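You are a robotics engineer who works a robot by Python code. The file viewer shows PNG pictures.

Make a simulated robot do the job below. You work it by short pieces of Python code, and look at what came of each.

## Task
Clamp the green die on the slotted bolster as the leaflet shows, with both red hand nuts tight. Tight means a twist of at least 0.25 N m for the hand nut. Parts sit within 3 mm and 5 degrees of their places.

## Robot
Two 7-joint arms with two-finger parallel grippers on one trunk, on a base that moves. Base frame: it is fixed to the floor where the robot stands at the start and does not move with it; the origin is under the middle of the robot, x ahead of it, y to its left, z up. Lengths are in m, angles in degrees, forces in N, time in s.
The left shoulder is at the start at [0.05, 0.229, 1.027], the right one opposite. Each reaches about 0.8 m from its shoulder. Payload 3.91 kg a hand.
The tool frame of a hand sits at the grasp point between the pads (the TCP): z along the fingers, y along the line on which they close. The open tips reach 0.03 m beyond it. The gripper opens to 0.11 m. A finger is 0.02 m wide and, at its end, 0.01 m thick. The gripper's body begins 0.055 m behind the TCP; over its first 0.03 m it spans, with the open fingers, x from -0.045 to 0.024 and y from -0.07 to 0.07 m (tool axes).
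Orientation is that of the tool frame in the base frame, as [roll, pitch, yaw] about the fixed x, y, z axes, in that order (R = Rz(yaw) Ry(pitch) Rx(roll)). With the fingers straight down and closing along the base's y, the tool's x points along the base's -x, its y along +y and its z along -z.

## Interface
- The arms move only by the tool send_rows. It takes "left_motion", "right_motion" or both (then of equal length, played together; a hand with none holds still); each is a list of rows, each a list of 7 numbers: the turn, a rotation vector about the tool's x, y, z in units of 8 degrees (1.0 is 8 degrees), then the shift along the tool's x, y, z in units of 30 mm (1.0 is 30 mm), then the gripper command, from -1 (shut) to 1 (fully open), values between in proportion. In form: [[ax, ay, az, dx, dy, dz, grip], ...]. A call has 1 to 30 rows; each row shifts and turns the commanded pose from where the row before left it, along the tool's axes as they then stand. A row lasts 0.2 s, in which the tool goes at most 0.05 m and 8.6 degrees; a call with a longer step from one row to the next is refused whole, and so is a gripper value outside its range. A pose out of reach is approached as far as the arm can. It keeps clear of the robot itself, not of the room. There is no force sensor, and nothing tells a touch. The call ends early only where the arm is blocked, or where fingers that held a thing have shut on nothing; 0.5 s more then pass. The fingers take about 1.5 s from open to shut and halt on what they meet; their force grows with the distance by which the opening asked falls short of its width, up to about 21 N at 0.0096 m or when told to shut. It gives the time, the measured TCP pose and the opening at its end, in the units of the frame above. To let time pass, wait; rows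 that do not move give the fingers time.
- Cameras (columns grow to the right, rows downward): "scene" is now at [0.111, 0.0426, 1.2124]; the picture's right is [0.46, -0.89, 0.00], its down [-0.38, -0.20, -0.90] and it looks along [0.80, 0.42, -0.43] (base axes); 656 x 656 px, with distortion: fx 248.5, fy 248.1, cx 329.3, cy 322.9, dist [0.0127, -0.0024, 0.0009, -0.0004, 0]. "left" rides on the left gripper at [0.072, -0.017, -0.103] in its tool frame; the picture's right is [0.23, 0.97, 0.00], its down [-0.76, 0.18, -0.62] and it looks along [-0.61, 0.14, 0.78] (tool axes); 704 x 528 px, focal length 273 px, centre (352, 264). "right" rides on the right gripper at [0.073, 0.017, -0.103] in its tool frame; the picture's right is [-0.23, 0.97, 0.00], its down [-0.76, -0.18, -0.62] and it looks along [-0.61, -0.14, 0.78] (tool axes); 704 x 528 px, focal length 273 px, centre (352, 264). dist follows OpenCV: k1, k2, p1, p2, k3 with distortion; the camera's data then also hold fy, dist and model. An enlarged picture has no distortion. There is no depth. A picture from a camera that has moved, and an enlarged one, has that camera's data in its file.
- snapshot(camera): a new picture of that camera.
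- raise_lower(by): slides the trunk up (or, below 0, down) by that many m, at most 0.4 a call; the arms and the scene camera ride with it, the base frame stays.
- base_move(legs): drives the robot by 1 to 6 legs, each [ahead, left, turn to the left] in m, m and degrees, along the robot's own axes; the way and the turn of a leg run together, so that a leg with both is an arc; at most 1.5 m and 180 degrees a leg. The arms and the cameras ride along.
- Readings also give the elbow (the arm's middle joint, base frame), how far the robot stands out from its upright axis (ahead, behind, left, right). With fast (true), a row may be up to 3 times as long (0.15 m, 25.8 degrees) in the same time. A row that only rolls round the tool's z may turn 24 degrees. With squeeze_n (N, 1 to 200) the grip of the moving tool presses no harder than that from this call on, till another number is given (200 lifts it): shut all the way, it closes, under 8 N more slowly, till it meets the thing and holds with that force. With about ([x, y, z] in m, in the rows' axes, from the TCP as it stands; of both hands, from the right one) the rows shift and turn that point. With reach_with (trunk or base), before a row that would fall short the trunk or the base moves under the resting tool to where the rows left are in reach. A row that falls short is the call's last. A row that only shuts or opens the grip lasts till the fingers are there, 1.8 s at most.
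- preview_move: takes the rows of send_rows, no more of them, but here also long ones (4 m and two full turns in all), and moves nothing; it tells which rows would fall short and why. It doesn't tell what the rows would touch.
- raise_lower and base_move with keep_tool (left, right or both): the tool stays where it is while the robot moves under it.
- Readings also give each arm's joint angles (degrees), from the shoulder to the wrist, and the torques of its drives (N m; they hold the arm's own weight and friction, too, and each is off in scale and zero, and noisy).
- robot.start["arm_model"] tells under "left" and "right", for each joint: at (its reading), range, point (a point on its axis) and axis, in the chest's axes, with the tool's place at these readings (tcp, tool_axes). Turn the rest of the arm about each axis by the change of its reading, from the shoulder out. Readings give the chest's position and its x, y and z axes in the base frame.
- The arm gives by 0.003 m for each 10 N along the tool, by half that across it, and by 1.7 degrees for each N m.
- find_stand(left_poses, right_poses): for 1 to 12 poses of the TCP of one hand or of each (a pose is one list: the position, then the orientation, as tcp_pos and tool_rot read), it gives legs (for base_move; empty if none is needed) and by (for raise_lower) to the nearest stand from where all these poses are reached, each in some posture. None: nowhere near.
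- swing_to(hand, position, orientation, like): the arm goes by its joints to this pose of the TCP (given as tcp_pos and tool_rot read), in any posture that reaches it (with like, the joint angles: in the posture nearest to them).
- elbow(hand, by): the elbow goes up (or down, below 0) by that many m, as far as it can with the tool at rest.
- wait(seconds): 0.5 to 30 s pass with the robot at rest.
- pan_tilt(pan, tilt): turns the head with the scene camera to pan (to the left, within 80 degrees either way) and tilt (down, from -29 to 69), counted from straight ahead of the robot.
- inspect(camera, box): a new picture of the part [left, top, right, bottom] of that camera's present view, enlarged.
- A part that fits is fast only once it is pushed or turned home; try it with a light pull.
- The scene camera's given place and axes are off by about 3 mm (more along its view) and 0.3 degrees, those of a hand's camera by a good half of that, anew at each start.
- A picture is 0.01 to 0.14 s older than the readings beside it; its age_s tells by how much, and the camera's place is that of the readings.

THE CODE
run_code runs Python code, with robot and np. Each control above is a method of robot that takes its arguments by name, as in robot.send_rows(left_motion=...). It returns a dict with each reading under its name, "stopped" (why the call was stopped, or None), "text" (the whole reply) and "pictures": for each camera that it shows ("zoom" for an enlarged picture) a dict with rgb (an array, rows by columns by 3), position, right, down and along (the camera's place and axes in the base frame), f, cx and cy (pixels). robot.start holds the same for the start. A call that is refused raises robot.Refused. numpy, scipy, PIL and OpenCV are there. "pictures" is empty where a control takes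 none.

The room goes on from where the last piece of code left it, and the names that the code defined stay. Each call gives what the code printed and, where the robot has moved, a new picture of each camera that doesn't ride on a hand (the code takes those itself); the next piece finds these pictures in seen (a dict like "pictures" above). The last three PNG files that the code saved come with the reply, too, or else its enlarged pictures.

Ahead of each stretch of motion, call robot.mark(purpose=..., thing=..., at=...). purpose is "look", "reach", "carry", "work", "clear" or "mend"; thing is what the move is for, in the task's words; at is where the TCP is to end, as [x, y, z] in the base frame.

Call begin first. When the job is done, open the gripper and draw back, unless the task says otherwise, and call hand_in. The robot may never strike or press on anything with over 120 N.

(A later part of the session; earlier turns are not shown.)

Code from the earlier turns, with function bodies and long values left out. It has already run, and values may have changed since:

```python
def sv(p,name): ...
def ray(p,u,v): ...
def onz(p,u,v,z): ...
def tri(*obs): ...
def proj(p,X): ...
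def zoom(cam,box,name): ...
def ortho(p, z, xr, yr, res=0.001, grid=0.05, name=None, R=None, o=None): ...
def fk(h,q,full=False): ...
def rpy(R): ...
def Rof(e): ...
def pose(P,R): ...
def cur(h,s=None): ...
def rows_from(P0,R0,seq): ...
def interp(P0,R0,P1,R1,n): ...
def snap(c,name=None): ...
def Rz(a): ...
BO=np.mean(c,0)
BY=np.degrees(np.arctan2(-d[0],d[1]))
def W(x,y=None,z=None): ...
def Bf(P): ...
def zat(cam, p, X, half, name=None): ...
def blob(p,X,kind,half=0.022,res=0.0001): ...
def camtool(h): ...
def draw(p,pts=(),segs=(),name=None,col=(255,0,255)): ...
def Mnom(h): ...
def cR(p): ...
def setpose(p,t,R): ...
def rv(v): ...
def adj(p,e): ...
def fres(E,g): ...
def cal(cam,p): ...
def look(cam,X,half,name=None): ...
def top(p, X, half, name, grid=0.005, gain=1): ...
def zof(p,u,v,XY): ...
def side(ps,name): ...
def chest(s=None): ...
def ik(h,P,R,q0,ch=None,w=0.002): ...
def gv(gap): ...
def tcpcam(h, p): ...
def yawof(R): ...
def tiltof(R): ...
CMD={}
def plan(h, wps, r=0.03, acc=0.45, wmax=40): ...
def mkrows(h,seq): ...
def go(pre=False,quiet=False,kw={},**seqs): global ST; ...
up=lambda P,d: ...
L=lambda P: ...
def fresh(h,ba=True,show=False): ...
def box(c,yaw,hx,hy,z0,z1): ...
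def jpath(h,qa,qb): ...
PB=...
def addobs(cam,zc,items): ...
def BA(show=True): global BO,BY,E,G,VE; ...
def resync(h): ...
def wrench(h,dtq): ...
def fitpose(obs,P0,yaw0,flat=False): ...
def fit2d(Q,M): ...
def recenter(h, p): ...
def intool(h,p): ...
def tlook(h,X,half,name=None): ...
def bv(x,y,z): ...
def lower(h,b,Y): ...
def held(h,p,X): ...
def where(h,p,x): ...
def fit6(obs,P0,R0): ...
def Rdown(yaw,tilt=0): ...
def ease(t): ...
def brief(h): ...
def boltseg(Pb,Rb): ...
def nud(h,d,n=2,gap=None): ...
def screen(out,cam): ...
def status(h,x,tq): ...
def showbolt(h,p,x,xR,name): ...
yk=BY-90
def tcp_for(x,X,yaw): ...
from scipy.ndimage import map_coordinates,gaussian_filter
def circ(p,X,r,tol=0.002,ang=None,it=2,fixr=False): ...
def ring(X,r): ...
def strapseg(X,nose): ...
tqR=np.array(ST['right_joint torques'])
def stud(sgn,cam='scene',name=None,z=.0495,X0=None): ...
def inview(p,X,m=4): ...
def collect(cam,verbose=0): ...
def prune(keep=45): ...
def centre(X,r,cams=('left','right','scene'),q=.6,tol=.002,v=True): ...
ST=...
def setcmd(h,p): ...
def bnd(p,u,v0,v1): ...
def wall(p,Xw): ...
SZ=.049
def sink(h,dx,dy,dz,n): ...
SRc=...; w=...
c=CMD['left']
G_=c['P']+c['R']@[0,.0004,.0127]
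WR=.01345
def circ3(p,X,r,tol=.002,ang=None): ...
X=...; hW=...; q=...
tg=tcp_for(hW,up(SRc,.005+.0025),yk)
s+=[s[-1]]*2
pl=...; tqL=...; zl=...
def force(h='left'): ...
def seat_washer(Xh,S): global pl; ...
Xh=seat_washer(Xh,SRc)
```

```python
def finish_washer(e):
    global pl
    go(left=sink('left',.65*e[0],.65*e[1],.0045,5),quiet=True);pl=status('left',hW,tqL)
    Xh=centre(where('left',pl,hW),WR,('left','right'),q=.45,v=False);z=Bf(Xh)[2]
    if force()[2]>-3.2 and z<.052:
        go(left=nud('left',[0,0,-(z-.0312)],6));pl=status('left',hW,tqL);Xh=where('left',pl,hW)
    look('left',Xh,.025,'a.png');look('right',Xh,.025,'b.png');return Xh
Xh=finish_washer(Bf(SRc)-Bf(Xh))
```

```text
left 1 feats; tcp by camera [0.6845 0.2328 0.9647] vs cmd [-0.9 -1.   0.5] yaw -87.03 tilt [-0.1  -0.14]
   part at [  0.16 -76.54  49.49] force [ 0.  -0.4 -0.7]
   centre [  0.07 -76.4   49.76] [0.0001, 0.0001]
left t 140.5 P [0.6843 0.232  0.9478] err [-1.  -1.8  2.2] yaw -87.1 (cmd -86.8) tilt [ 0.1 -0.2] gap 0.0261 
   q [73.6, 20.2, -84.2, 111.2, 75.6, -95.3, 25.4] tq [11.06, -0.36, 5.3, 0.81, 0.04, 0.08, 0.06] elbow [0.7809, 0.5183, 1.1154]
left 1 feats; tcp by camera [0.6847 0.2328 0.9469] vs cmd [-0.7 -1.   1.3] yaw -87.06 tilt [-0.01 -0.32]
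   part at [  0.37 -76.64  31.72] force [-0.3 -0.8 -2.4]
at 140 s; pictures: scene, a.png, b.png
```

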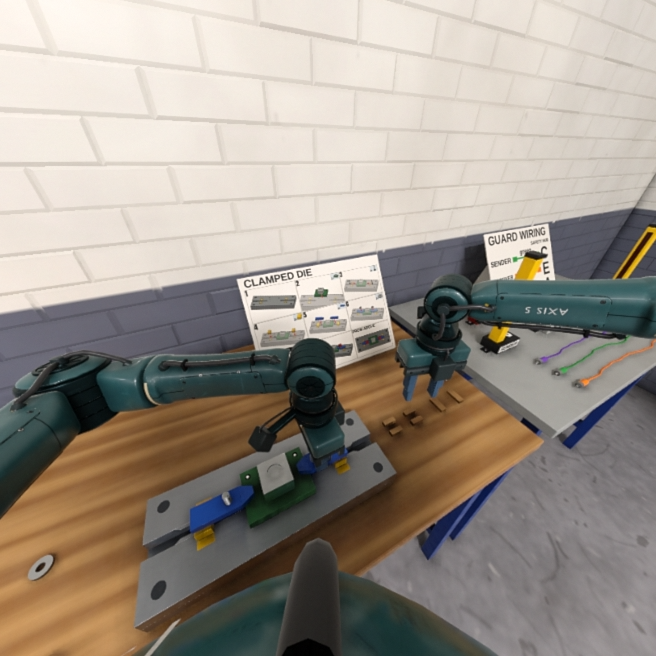

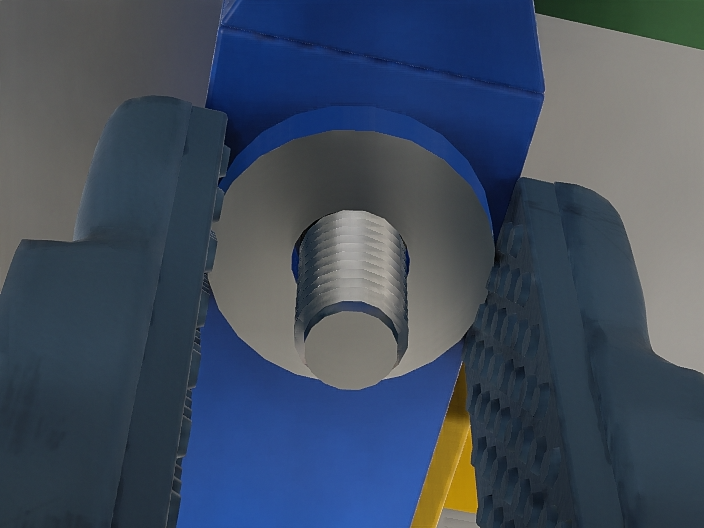

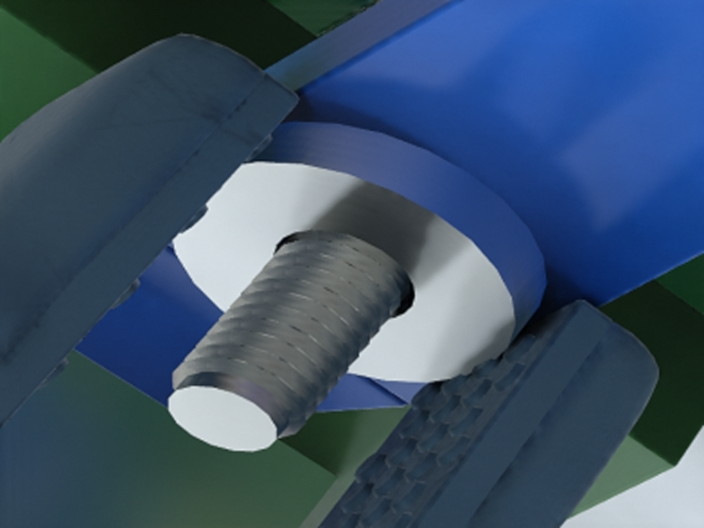

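```python
CMD['left']['P']=CMD['left']['P']+[-.0009,-.0003,.0003]
c=CMD['left'];P0=up(c['P'],.0012)
robot.mark(purpose='clear',thing='washer',at=L(up(P0,.04)))
go(left=[(P0,yk,.04),(P0,yk,.04)],quiet=True);print(ST['left_finger_gap'])
TZ=BO[2]-.04
Wc=W(PB['w1']);Wc[2]=TZ+.005;fresh('scene');Wc=circ(look('scene',Wc,.025),Wc,WR,tol=.003)[0];print(Bf(Wc),PB['w1']);WG=up(Wc,.0257)
robot.mark(purpose='reach',thing='second washer',at=L(WG))
s=plan('left',[(up(P0,.045),yk,.04,.1),(W(.075,.16,.10),yk,.04,.22),(up(WG,.07),yk,.04,.2),(up(WG,.012),yk,.04,.08)],r=[.012,.06,.03]);s+=[s[-1]]
if ST['left_finger_gap']>.033 and go(pre=True,left=s):
    go(left=s);pl=fresh('left');pr=fresh('right');fresh('scene')
    zl=look('left',Wc,.025,'a.png');X,q=circ3(zl,Wc,WR,.003);hW=held('left',pl,X);print(hW,q,X,Wc)
    SRc=centre(W(0,-.076,SZ),.00398,('scene','right'),tol=.0012);SLc=centre(W(0,.0755,SZ),.00398,('scene','right'),tol=.0012)
    zs=look('scene',W(0,0,.02),.15,'b.png')
```

```text
0.04
[ 0.0656  0.3464 -0.035 ] [ 0.0656  0.3462 -0.0357]
18 rows: every row is in reach
left t 145.2 P [0.7272 0.6569 0.8906] err [ 0.8 -1.6 -2.1] yaw -87.0 (cmd -86.8) tilt [ 0.  -0.2] gap 0.04 
   q [59.3, 105.9, -91.4, 130.6, 75.2, -61.2, -35.8] tq [2.09, 5.76, 4.61, 0.82, 0.0, -0.01, 0.09] elbow [0.551, 0.847, 1.2298]
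left 0 feats; tcp by camera [0.726  0.6574 0.8905] vs cmd [-0.4 -1.1 -2.3] yaw -87.04 tilt [-0.05 -0.22]
right 5 feats; tcp by camera [0.6938 0.0106 1.0004] vs cmd [-0.3 -0.1  0. ] yaw 167.19 tilt [0.17 0.12]
[ 0.0017 -0.0003  0.0358] 1.0 [0.7256 0.6589 0.8546] [0.7264 0.6585 0.855 ]
     scene [ -0.14 -75.63  49.  ] 3.97 0.88
     right [ -0.12 -75.63  49.  ] 3.99 1.0
   centre [ -0.13 -75.63  48.99] [0.0, 0.0]
     scene [ 0.02 75.55 49.  ] 4.0 0.99
     right [ 0.05 75.51 49.  ] 4.0 0.94
   centre [ 0.04 75.56 48.98] [0.0, 0.0]
at 145 s; pictures: scene, a.png, b.png
```

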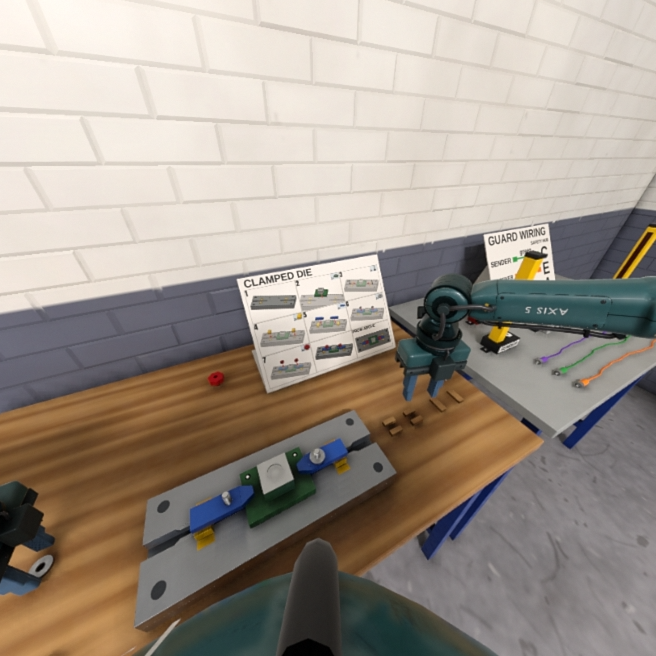

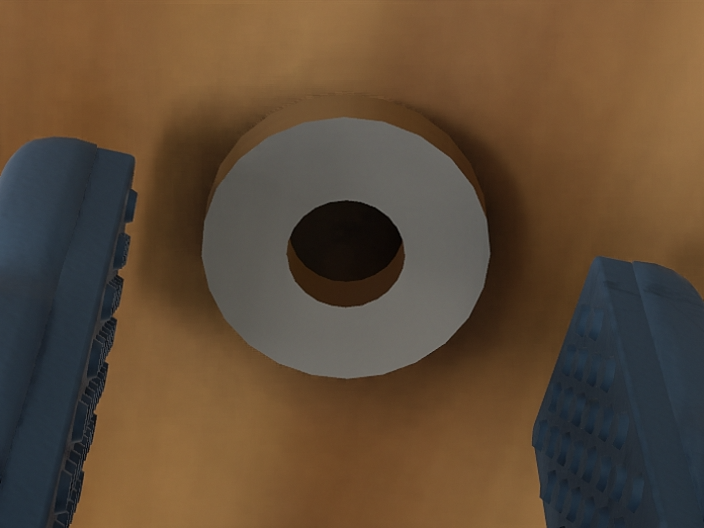

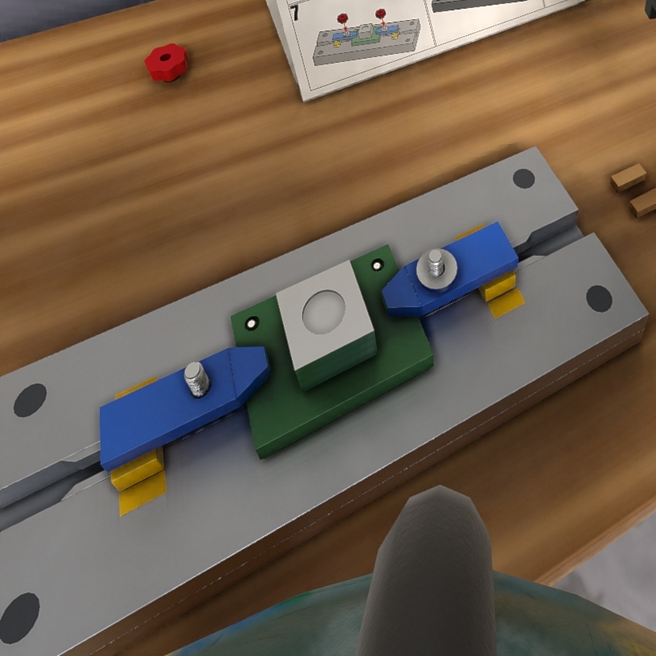

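```python
c=CMD['left'];G_=c['P']+c['R']@[.0013,-.0003,.0110];tqL=np.array(ST['left_joint torques'])
s=plan('left',[(G_,yk,.036,.025)],acc=.15);go(left=s+[s[-1]]);print(force())
pl=fresh('left');zl=look('left',X,.025);X,q=circ3(zl,X,WR,.003);hW=held('left',pl,X);print(hW,q)
if .024<hW[2]<.0267:
    go(left=[(G_,yk,0)]*2);pl=fresh('left');zl=look('left',X,.025,'c.png');X,q=circ3(zl,X,WR,.002);hW=held('left',pl,X);print(hW,q)
    tg=tcp_for(hW,up(SLc,.005+.0025),yk)
    robot.mark(purpose='carry',thing='second washer',at=L(up(tg,-.025)))
    s=plan('left',[(up(G_,.075),yk,0,.12),(W(.07,.18,.102),yk,0,.15),(up(tg,.02),yk,0,.15),(up(tg,.006),yk,0,.04),(tg,yk,0,.007)],r=[.035,.05,.012,.002],acc=.35);s+=[s[-1]]*2;print(len(s))
    if abs(ST['left_finger_gap']-.0262)<.0015 and go(pre=True,left=s):
        go(left=s);tqL=np.array(ST['left_joint torques'])
        pl=status('left',hW,tqL);pr=fresh('right');fresh('scene');Xh=centre(where('left',pl,hW),WR,q=.45)
        zl=look('left',Xh,.025,'a.png');zr=look('right',Xh,.025,'b.png')
```

```text
left t 146.3 P [0.7266 0.6586 0.8793] err [ 0.6 -1.1 -2.4] yaw -87.0 (cmd -86.8) tilt [ 0.  -0.2] gap 0.0369 
   q [58.4, 105.0, -92.6, 129.6, 73.8, -59.4, -35.3] tq [1.98, 4.85, 4.34, 0.37, 0.02, -0.03, 0.08] elbow [0.5514, 0.8477, 1.2266]
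[ 0.1485 -0.0319 -2.1213]
left 0 feats; tcp by camera [0.726  0.6591 0.8808] vs cmd [ 0.  -0.6 -0.9] yaw -87.09 tilt [ 0.03 -0.17]
[0.0002 0.0001 0.0256] 1.0
left t 147.3 P [0.7266 0.6586 0.8793] err [ 0.6 -1.1 -2.4] yaw -87.0 (cmd -86.8) tilt [ 0.  -0.2] gap 0.026 
   q [58.3, 105.0, -92.6, 129.7, 73.8, -59.4, -35.3] tq [2.33, 5.84, 4.43, 0.66, 0.03, -0.07, 0.09] elbow [0.5514, 0.8477, 1.2266]
left 0 feats; tcp by camera [0.7259 0.6591 0.8808] vs cmd [-0.1 -0.6 -0.9] yaw -87.09 tilt [ 0.04 -0.17]
[ 0.0001 -0.      0.0257] 0.9
22
22 rows: every row is in reach
left t 151.8 P [0.6756 0.3831 0.9742] err [-0.3 -1.2  2. ] yaw -87.1 (cmd -86.8) tilt [ 0.1 -0.2] gap 0.026 
   q [71.1, 49.2, -78.7, 138.2, 79.3, -96.7, 23.0] tq [8.89, 1.02, 4.8, 0.62, 0.09, -0.09, 0.06] elbow [0.7591, 0.6686, 1.1287]
left 0 feats; tcp by camera [0.676  0.383  0.9717] vs cmd [ 0.1 -1.3 -0.5] yaw -87.09 tilt [ 0.  -0.2]
   part at [ 0.01 74.15 55.93] force [0. 0. 0.]
right 4 feats; tcp by camera [0.6938 0.0105 1.0003] vs cmd [-0.4 -0.1 -0. ] yaw 167.18 tilt [0.16 0.13]
     left [ 0.03 74.08 55.86] 13.46 0.91
at 152 s; pictures: scene, c.png, a.png, b.png
```

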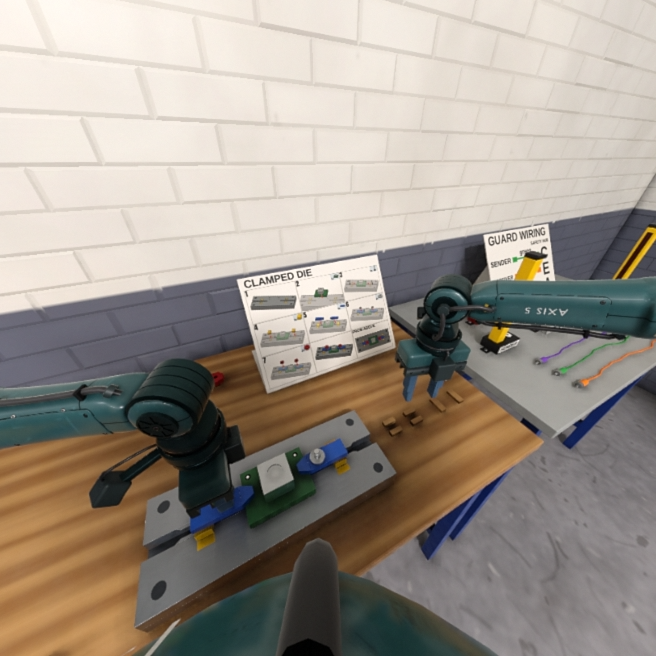

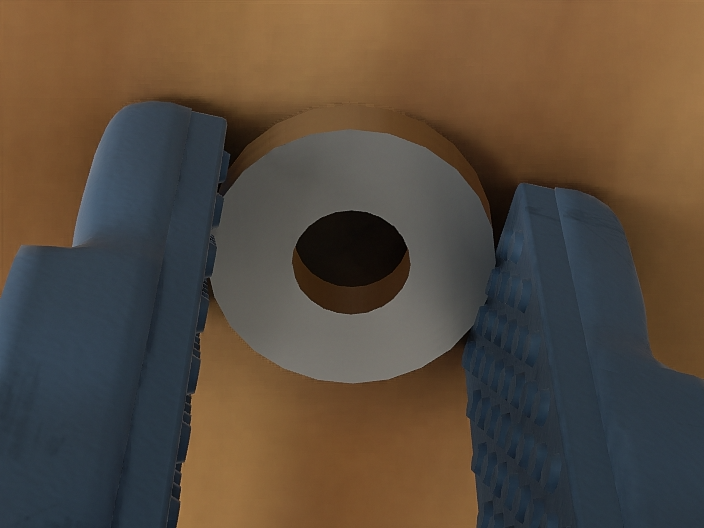

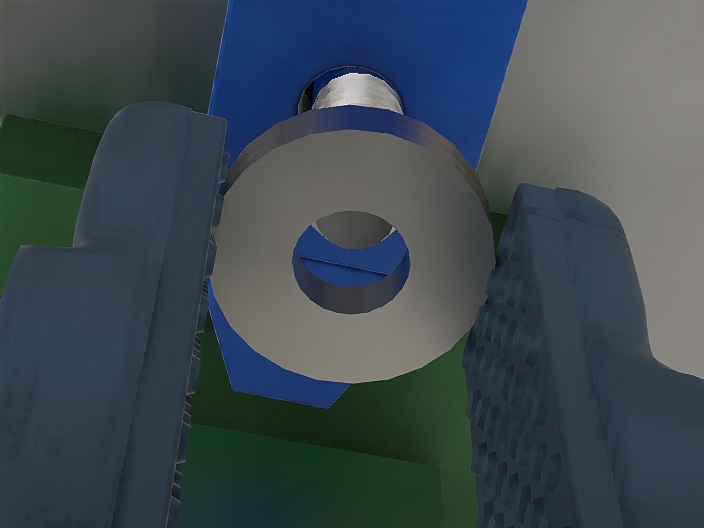

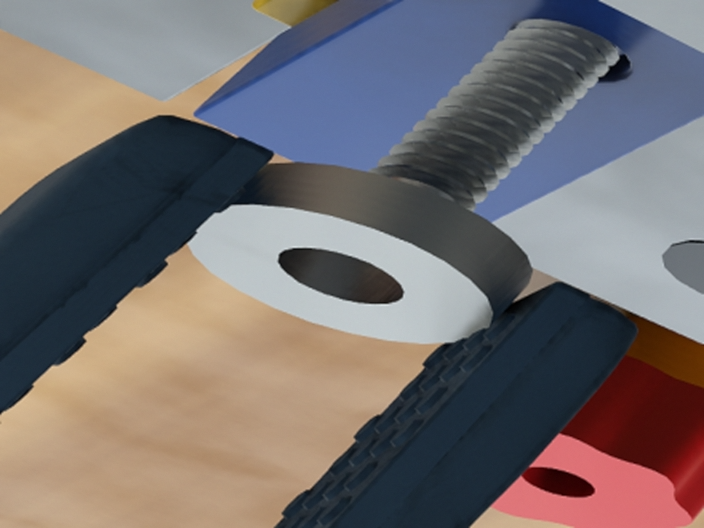

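```python
def washer_err(S):
    X=where('left',pl,hW);zr=look('right',X,.025);best=None
    for dz in np.arange(-.003,.0031,.0005):
        c=circ(zr,up(X,dz),WR,tol=.0015)
        if c and (best is None or c[2]>best[2]): best=c
    o_,d=ray(zr,*proj(zr,best[0]));zl=look('left',X,.018);e=np.zeros(3)
    for it in range(3):
        Yw=Bf(S)[1]-e[1];Xw=o_+d*(Yw-Bf(o_)[1])/(d@Rz(BY))[1];dz=Xw[2]-S[2]
        c=circ(zl,X-[0,0,dz]+Rz(BY)@[e[0],e[1],0],.00398,tol=.0009,ang=(yk-50,yk+50),fixr=True);e=(c[0]-X)@Rz(BY)
    print('side view',(Bf(Xw)*1000).round(2),best[2],'stud-washer',(e*1000).round(2),c[2]);draw(zl,segs=[ring(c[0],.00398),ring(X,.0055)],name='c.png');return e
e=washer_err(SLc)
```

```text
side view [-0.06 74.7  57.14] 0.77 stud-washer [ 0.1   0.88 -8.2 ] 1.0
at 152 s; pictures: c.png
```

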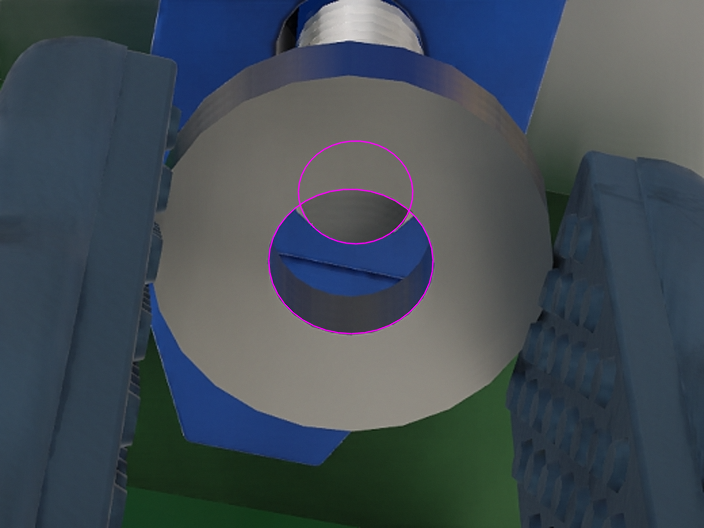

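```python
go(left=sink('left',e[0],e[1]*1.1,.0025,6),quiet=True);pl=status('left',hW,tqL);e=washer_err(SLc)
if np.linalg.norm(e[:2])<.0011:
    go(left=sink('left',.6*e[0],.6*e[1],.0045,5),quiet=True);pl=status('left',hW,tqL);e=washer_err(SLc)
    if force()[2]>-3.2 and e[2]>-.003:
        go(left=nud('left',[0,0,-(SZ-e[2]-.0312)],6));pl=status('left',hW,tqL)
Xh=where('left',pl,hW);look('left',Xh,.025,'a.png');look('right',Xh,.025,'b.png')
```

```text
left 0 feats; tcp by camera [0.6765 0.3846 0.9698] vs cmd [ 0.5 -0.7  0.1] yaw -86.96 tilt [-0.08 -0.13]
   part at [ 0.57 75.7  54.08] force [ 0.3 -0.8 -0.5]
side view [ 0.57 77.11 53.78] 0.81 stud-washer [ 0.1  -1.49 -4.84] 0.79
at 153 s; pictures: scene, c.png, a.png, b.png
```

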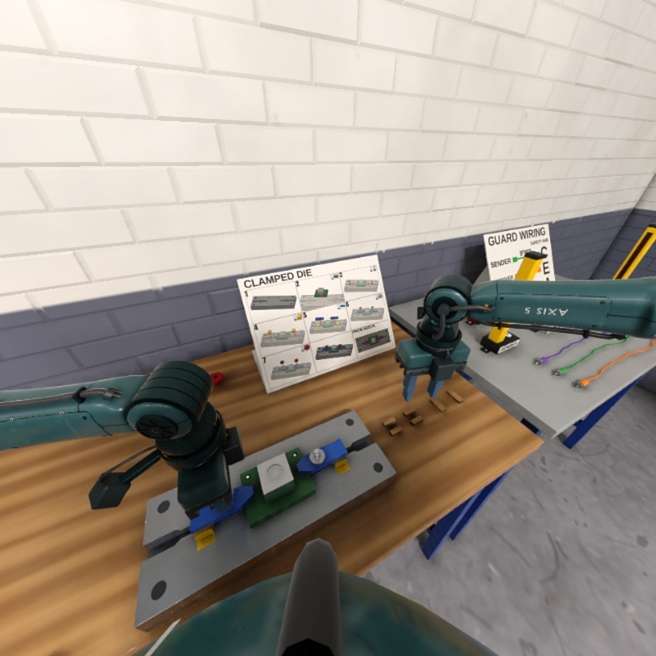

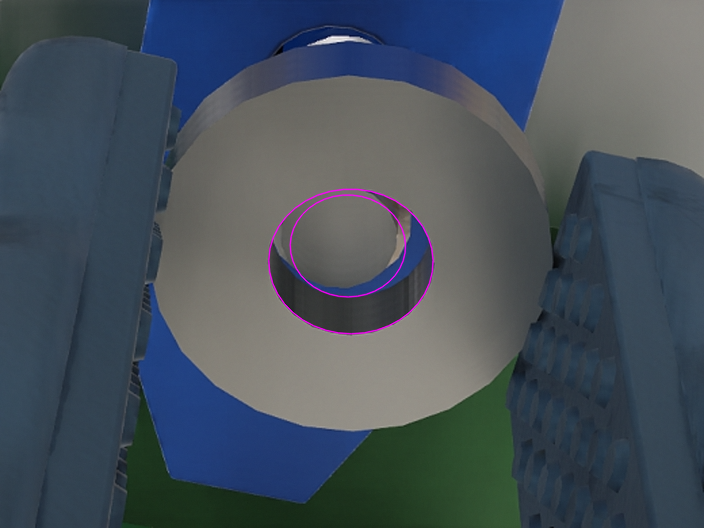

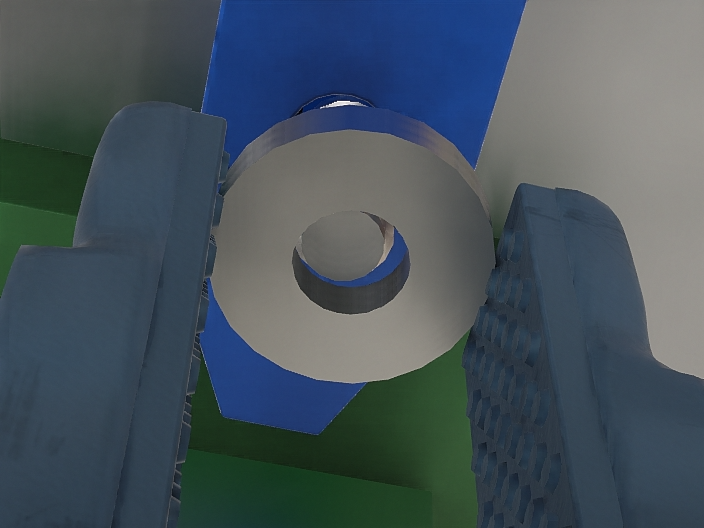

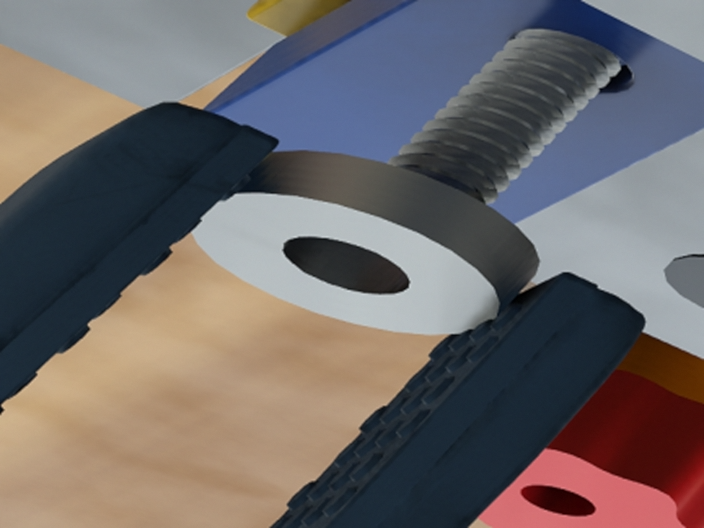

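```python
go(left=sink('left',-.00035,-.00035,.0045,5),quiet=True);pl=status('left',hW,tqL)
z=Bf(where('left',pl,hW))[2]
if force()[2]>-3.2 and z<.0515:
    go(left=nud('left',[0,0,-(z-.0312)],6));pl=status('left',hW,tqL)
Xh=where('left',pl,hW);look('left',Xh,.025,'a.png');look('right',Xh,.025,'b.png')
fresh('scene');Nc=W(PB['n2']);Nc[2]=TZ+.024;zs=look('scene',Nc,.028);c=circ(zs,Nc,.0053,tol=.003);print(c,Nc);Nc=c[0]
def lobes(p,X):
    im=gaussian_filter(np.asarray(p['rgb']).astype(float),(1,1,0));a=np.radians(np.arange(0,360,2));rr=np.arange(.015,.0215,.00005)
    U=np.stack([np.cos(a),np.sin(a),0*a],-1);uv=proj(p,X+U[:,None]*rr[None,:,None])
    v=np.stack([map_coordinates(im[...,c],[uv[...,1],uv[...,0]],order=1) for c in range(3)],-1)
    g=np.linalg.norm(np.gradient(v,axis=1),axis=-1);g=np.sqrt(g);best=(-1,)
    for ph in np.arange(0,360/7,.5):
        for r0 in np.arange(.0172,.019,.0001):
            for am in np.arange(.0008,.0016,.0001):
                j=np.round((r0+am*np.cos(7*(a-np.radians(ph)))-rr[0])/.00005).astype(int);sc=g[np.arange(len(a)),j].mean()
                if sc>best[0]: best=(sc,ph,r0,am)
    return best[1:]
def nutseg(X,ph,r0=.018,am=.0012): return [[np.array(X)+(r0+am*np.cos(7*(a-np.radians(ph))))*np.array([np.cos(a),np.sin(a),0]) for a in np.linspace(0,6.2832,140)],ring(X,.0053)]
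lb=lobes(zs,Nc);print(lb);draw(zs,segs=nutseg(Nc,*lb),name='c.png')
```

```text
left 0 feats; tcp by camera [0.6756 0.3857 0.9645] vs cmd [-0.   0.7 -0.7] yaw -87.06 tilt [ 0.01 -0.27]
   part at [-0.19 76.78 48.79] force [-0.4 -0.3  0.9]
left t 156.1 P [0.6754 0.385  0.9495] err [-0.2  0.1  1.9] yaw -87.0 (cmd -86.8) tilt [ 0.1 -0.2] gap 0.026 
   q [67.9, 49.7, -81.3, 137.6, 74.2, -94.6, 22.0] tq [8.14, 0.99, 3.93, 0.24, 0.02, -0.01, 0.07] elbow [0.7554, 0.675, 1.1189]
left 1 feats; tcp by camera [0.6762 0.385  0.9476] vs cmd [0.5 0.1 0. ] yaw -86.99 tilt [ 0.01 -0.24]
   part at [ 0.36 76.14 31.87] force [ 0.2 -0.5 -4. ]
(array([1.0147, 0.4019, 0.874 ]), np.float64(0.0052914474038127475), np.float64(1.0)) [1.0132 0.4016 0.874 ]
(np.float64(29.5), np.float64(0.01879999999999999), np.float64(0.0012000000000000001))
at 156 s; pictures: scene, a.png, b.png, c.png
```

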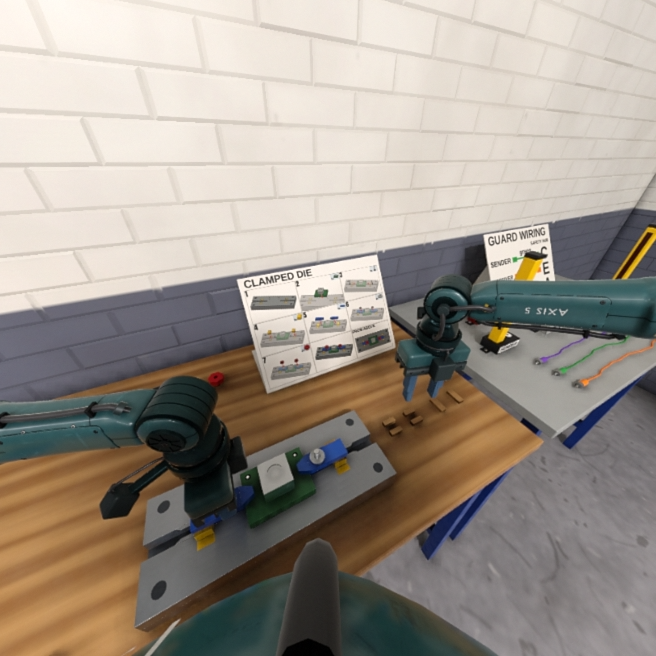

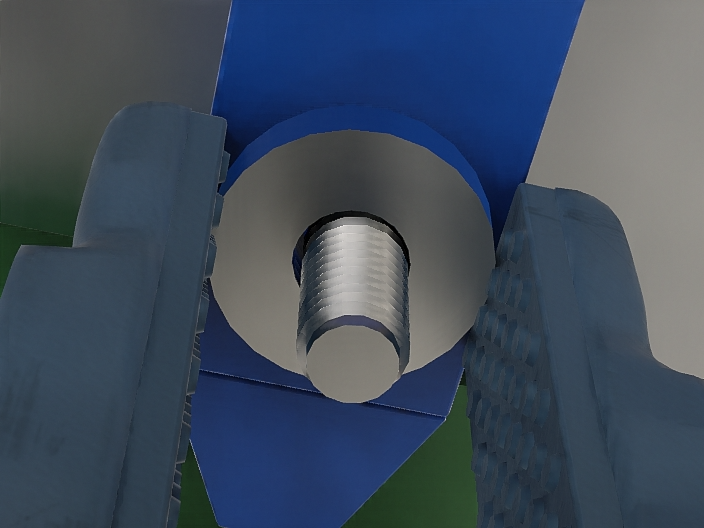

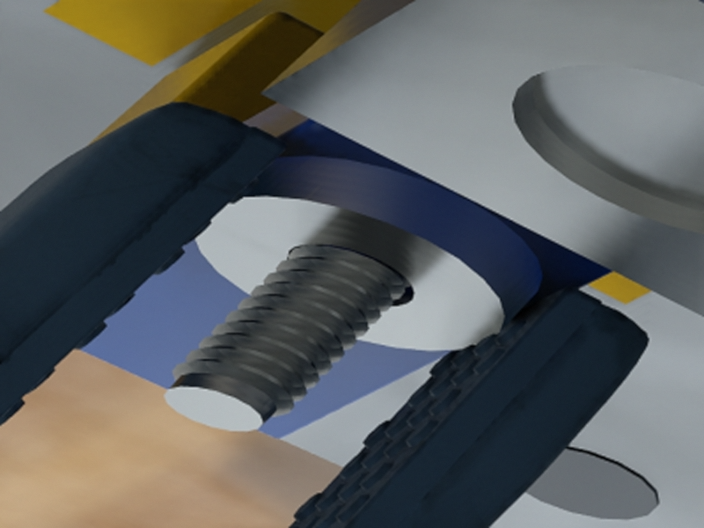

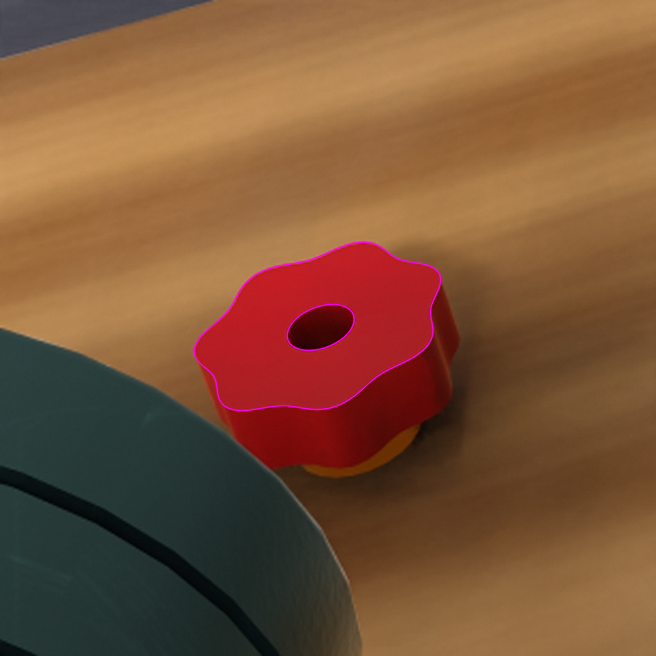

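```python
c=CMD['left'];P0=up(c['P'],.0015)
robot.mark(purpose='clear',thing='second washer',at=L(up(P0,.04)))
go(left=[(P0,yk,.04),(P0,yk,.04)],quiet=True);print(ST['left_finger_gap'])
yn=lb[0]-90+360/14;NG=up(Nc,.014)
robot.mark(purpose='reach',thing='red hand nut',at=L(NG))
s=plan('left',[(up(P0,.042),yk,.04,.1),(up(NG,.075),yn,.056,.22),(up(NG,.022),yn,.056,.08)],r=[.012,.03]);s+=[s[-1]]
def lobes(p,X):
    im=gaussian_filter(np.asarray(p['rgb']).astype(float),(1.5,1.5,0));a=np.radians(np.arange(0,360,2));rr=np.arange(.015,.0225,.00005)
    U=np.stack([np.cos(a),np.sin(a),0*a],-1);uv=proj(p,X+U[:,None]*rr[None,:,None])
    v=np.stack([map_coordinates(im[...,c],[uv[...,1],uv[...,0]],order=1) for c in range(3)],-1)
    g=np.sqrt(np.linalg.norm(np.gradient(v,axis=1),axis=-1));best=(-1,)
    for ph in np.arange(0,360/7,.5):
        for r0 in np.arange(.0183,.0193,.00005):
            j=np.round((r0+.0012*np.cos(7*(a-np.radians(ph)))-rr[0])/.00005).astype(int);sc=g[np.arange(len(a)),j].mean()
            if sc>best[0]: best=(sc,float(ph),float(r0))
    return best[1:]
def nutseg(X,ph,r0=.0188,am=.0012): return [[np.array(X)+(r0+am*np.cos(7*(a-np.radians(ph))))*np.array([np.cos(a),np.sin(a),0]) for a in np.linspace(0,6.2832,140)],ring(X,.0053)]
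if ST['left_finger_gap']>.033 and go(pre=True,left=s):
    go(left=s);pl=fresh('left');pr=fresh('right');fresh('scene');prune()
    zl=look('left',Nc,.03);X=circ(zl,Nc,.0053,tol=.003)[0];lb=lobes(zl,X);hN=held('left',pl,X);print(hN,lb);draw(zl,segs=nutseg(X,*lb),name='a.png')
    SRc=centre(W(0,-.076,SZ),.00398,('scene','right'),tol=.0012);SLc=centre(W(0,.0755,SZ),.00398,('scene','right'),tol=.0012)
    zs=look('scene',W(0,0,.02),.15,'b.png')
```

```text
0.0399
15 rows: every row is in reach
left t 160.1 P [1.0141 0.4009 0.91  ] err [-0.6 -1.  -0. ] yaw -34.8 (cmd -34.8) tilt [ 0.2 -0.1] gap 0.0559 
   q [73.5, 33.9, -75.9, 55.3, 76.1, -85.9, 8.2] tq [15.18, 1.59, 4.73, 1.14, -0.03, -0.02, 0.12] elbow [0.784, 0.5921, 1.1234]
left 0 feats; tcp by camera [1.0153 0.4014 0.9105] vs cmd [ 0.6 -0.5  0.5] yaw -34.76 tilt [ 0.2  -0.16]
right 4 feats; tcp by camera [0.6938 0.0107 1.0003] vs cmd [-0.4 -0.  -0. ] yaw 167.20 tilt [0.16 0.12]
[0.0009 0.0004 0.0365] (29.5, 0.018850000000000016)
     scene [ -0.1  -75.63  49.  ] 3.99 0.92
     right [ -0.1  -75.64  49.  ] 3.99 1.0
   centre [ -0.1  -75.63  49.  ] [0.0, 0.0]
     scene [ 0.01 75.55 49.  ] 3.98 0.72
     right [ 0.08 75.49 49.  ] 3.99 1.0
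   centre [ 0.05 75.57 48.96] [0.0, 0.0]
at 160 s; pictures: scene, a.png, b.png
```

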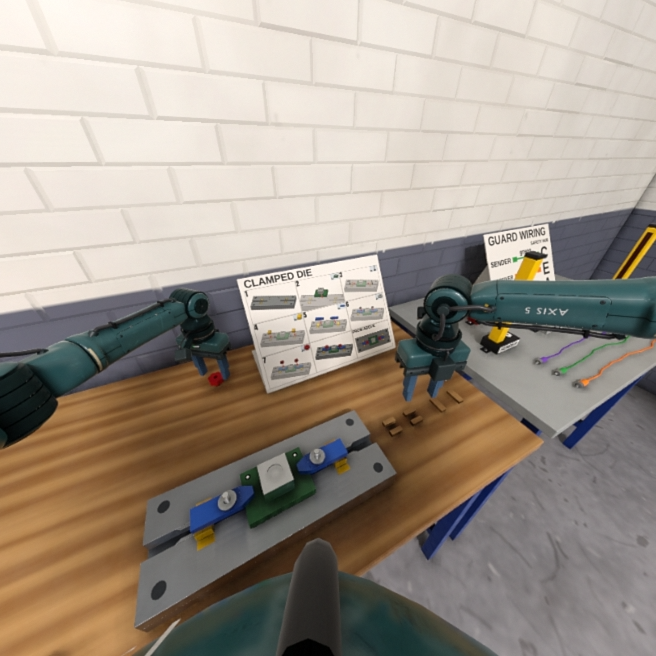

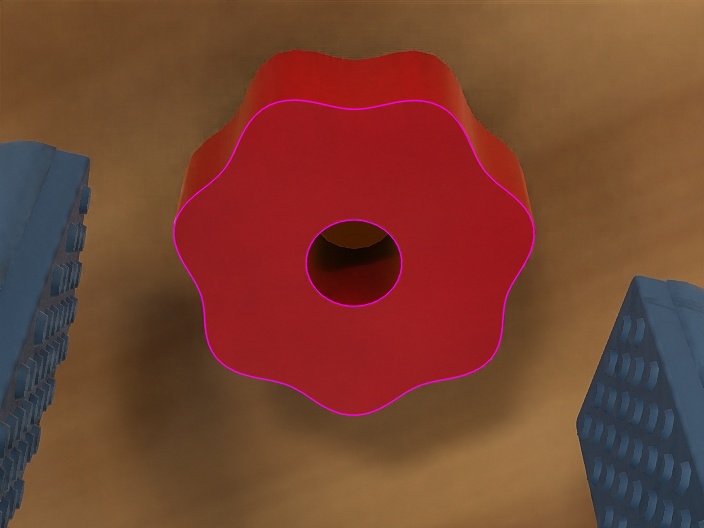

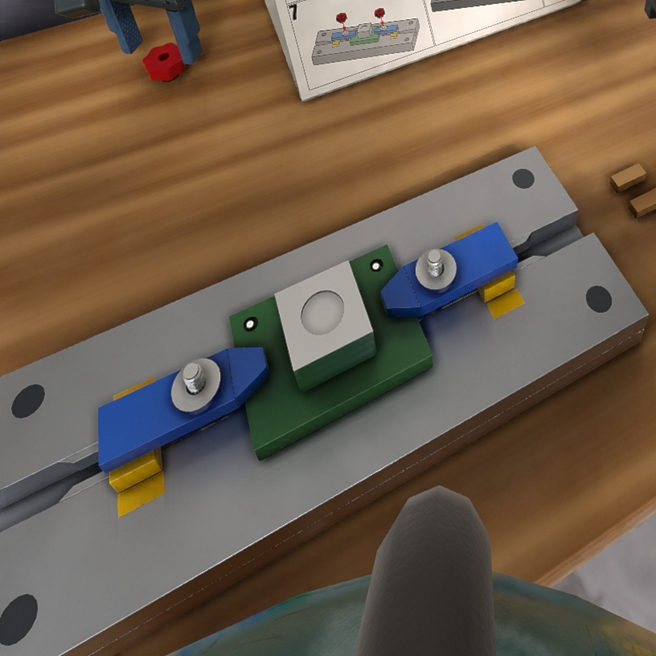

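```python
c=CMD['left'];G_=c['P']+c['R']@[.0009,-.0003,.0223]
s=plan('left',[(G_,yn,.05,.04)],acc=.2);go(left=s+[(G_,yn,0)]*2);pl=fresh('left')
zl=look('left',X,.03);X=circ(zl,X,.0053,tol=.003)[0];lb=lobes(zl,X);hN=held('left',pl,X);print(hN,lb);draw(zl,segs=nutseg(X,*lb),name='c.png')
Y0=42.0
tg=tcp_for(hN,up(SRc,.024+.003),Y0)
robot.mark(purpose='carry',thing='red hand nut',at=L(up(tg,-.006)))
s=plan('left',[(up(G_,.085)+[-.01,0,0],yn,0,.13),(W(.12,-.02,.112),15,0,.22),(up(tg,.02),Y0,0,.2),(up(tg,.006),Y0,0,.04),(tg,Y0,0,.007)],r=[.035,.04,.012,.002],acc=.35);s+=[s[-1]]*2;print(len(s))
if abs(ST['left_finger_gap']-.038)<.003 and go(pre=True,left=s):
    go(left=s);tqL=np.array(ST['left_joint torques'])
    pl=status('left',hN,tqL);pr=fresh('right');fresh('scene');Xh=centre(where('left',pl,hN),.0053,q=.45)
    zl=look('left',Xh,.03,'a.png');zr=look('right',up(Xh,-.02),.04,'b.png')
```

```text
left t 162.2 P [1.0138 0.3997 0.8881] err [ 0.  -2.5  0.4] yaw -34.8 (cmd -34.8) tilt [ 0.2 -0.1] gap 0.0379 
   q [71.4, 32.8, -75.9, 53.3, 75.3, -83.5, 7.5] tq [15.81, 1.32, 4.88, 0.68, 0.02, -0.07, 0.1] elbow [0.7815, 0.5869, 1.1127]
left 0 feats; tcp by camera [1.013  0.3995 0.8874] vs cmd [-0.8 -2.7 -0.3] yaw -34.67 tilt [ 0.2  -0.15]
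[0.0009 0.0001 0.0134] (29.0, 0.018850000000000016)
24
24 rows: every row is in reach
left t 167.1 P [0.6831 0.235  0.9803] err [-1.7  1.   0.8] yaw 41.8 (cmd 42.0) tilt [-0.2 -0.4] gap 0.0379 
   q [73.9, 19.9, -78.9, 112.6, 77.8, -100.3, 154.8] tq [11.75, -0.26, 5.89, 0.39, 0.07, -0.04, 0.07] elbow [0.7804, 0.5145, 1.1194]
left 3 feats; tcp by camera [0.6838 0.235  0.9797] vs cmd [-1.   1.   0.2] yaw 41.75 tilt [-0.02 -0.37]
   part at [ -1.08 -74.7   76.1 ] force [0. 0. 0.]
right 5 feats; tcp by camera [0.6938 0.0106 1.0004] vs cmd [-0.4 -0.1  0.1] yaw 167.19 tilt [0.16 0.12]
     left [ -1.06 -74.61  76.05] 5.34 1.0
     right [ -2.18 -72.67  76.05] 5.35 0.73
     scene [ -1.02 -75.47  76.05] 5.2 0.58
   centre [ -1.6  -75.2   77.31] [0.0, 0.0001, 0.0001]
at 167 s; pictures: scene, c.png, a.png, b.png
```

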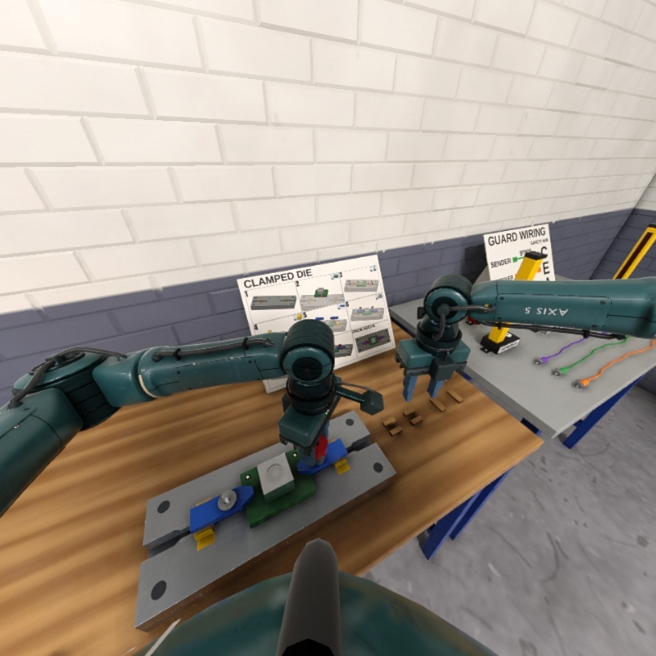

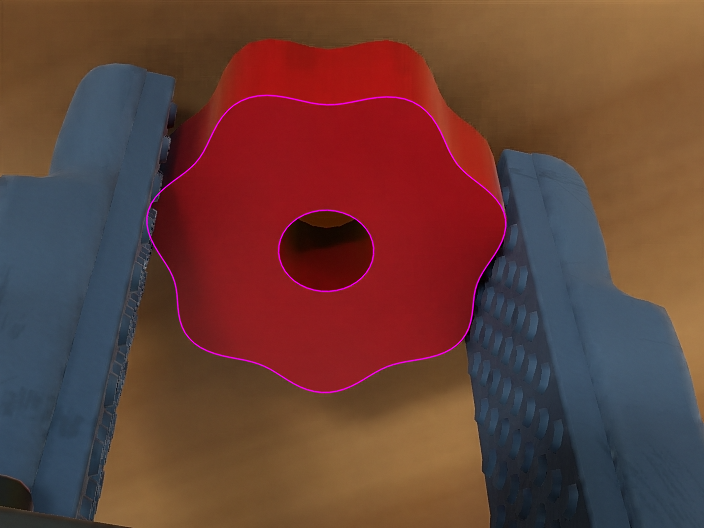

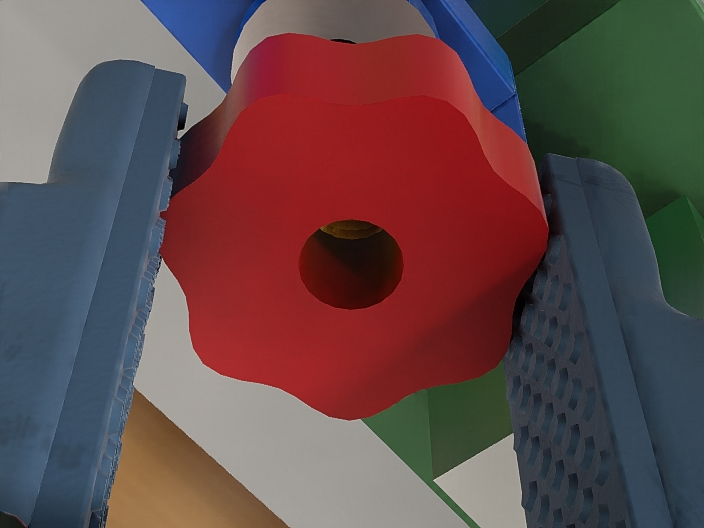

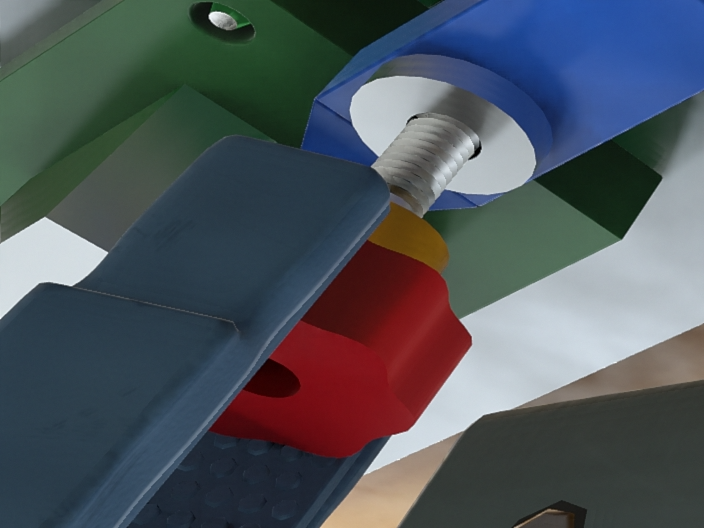

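```python
hN=held('left',pl,Xh);print(hN)
e=Bf(SRc)-Bf(Xh)
go(left=sink('left',e[0]*.9,e[1]*.9,.0025,6),quiet=True);pl=status('left',hN,tqL);Xh=centre(where('left',pl,hN),.0053,('left','right'),q=.45,v=False);e=Bf(SRc)-Bf(Xh);print(e*1000)
if np.linalg.norm(e[:2])<.0009:
    go(left=sink('left',e[0]*.6,e[1]*.6,.004,5),quiet=True);pl=status('left',hN,tqL);Xh=centre(where('left',pl,hN),.0053,('left','right'),q=.45,v=False);e=Bf(SRc)-Bf(Xh);print(e*1000)
zl=look('left',Xh,.03,'a.png');zr=look('right',up(Xh,-.02),.04,'b.png')
```

```text
[0.0016 0.     0.0121]
left 2 feats; tcp by camera [0.6862 0.2337 0.9791] vs cmd [0.  0.1 2.1] yaw 41.75 tilt [-0.02 -0.21]
   part at [  0.72 -76.54  76.84] force [-0.1 -0.3  1. ]
   centre [  1.02 -76.22  76.06] [0.0, 0.0]
[ -1.1138   0.5695 -27.1108]
at 169 s; pictures: scene, a.png, b.png
```

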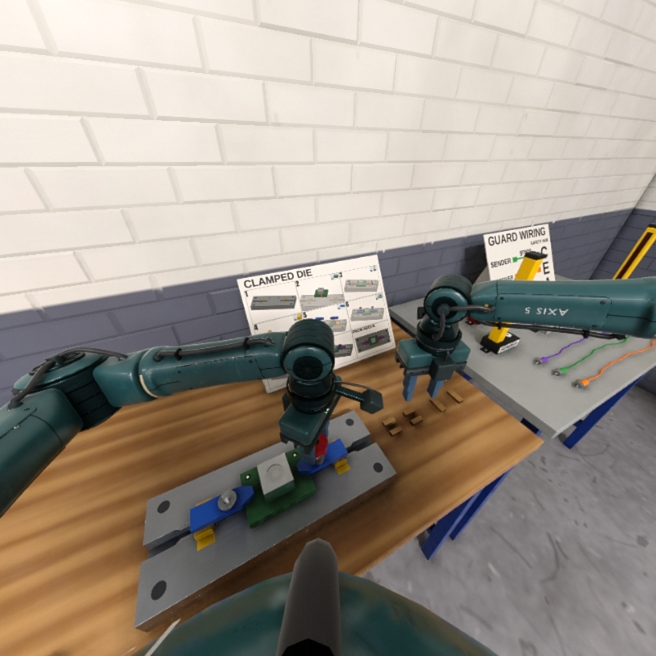

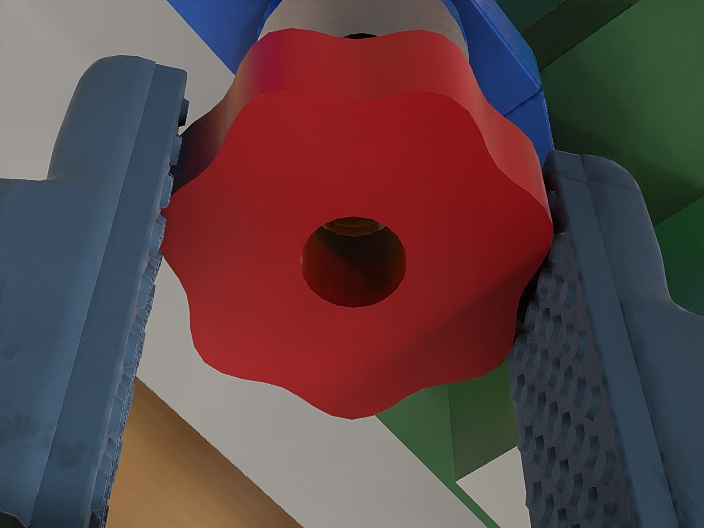

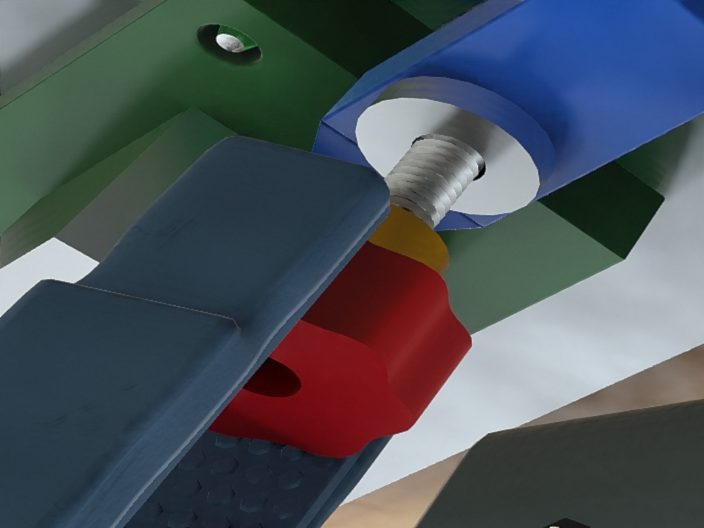

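```python
def nutpos():
    global pl
    pl=status('left',hN,tqL);X=centre(where('left',pl,hN),.0053,('left','right'),q=.45,v=False);return X
go(left=sink('left',e[0]*.6,e[1]*.7,.0015,4),quiet=True);Xh=nutpos();e=Bf(SRc)-Bf(Xh);print(e*1000)
if np.linalg.norm(e[:2])<.0011:
    go(left=sink('left',e[0]*.4,e[1]*.4,.004,5),quiet=True);Xh=nutpos();e=Bf(SRc)-Bf(Xh);print(e*1000)
zl=look('left',Xh,.03,'a.png');zr=look('right',up(Xh,-.02),.04,'b.png')
```

```text
left 3 feats; tcp by camera [0.6852 0.2342 0.9771] vs cmd [-0.3  0.1  1.6] yaw 41.71 tilt [ 0.   -0.31]
   part at [ -0.26 -76.05  74.85] force [ 0.3 -0.6  0. ]
   centre [ -0.13 -76.01  74.76] [0.0, 0.0]
[  0.0193   0.3897 -25.7583]
left 3 feats; tcp by camera [0.685  0.2333 0.9728] vs cmd [-0.5 -0.9  1.3] yaw 41.75 tilt [-0.01 -0.3 ]
   part at [ -0.51 -76.89  70.57] force [-0.1 -0.7 -0.2]
   centre [ -0.42 -76.87  70.49] [0.0, 0.0]
[  0.2893   1.2711 -21.4771]
at 171 s; pictures: scene, a.png, b.png
```

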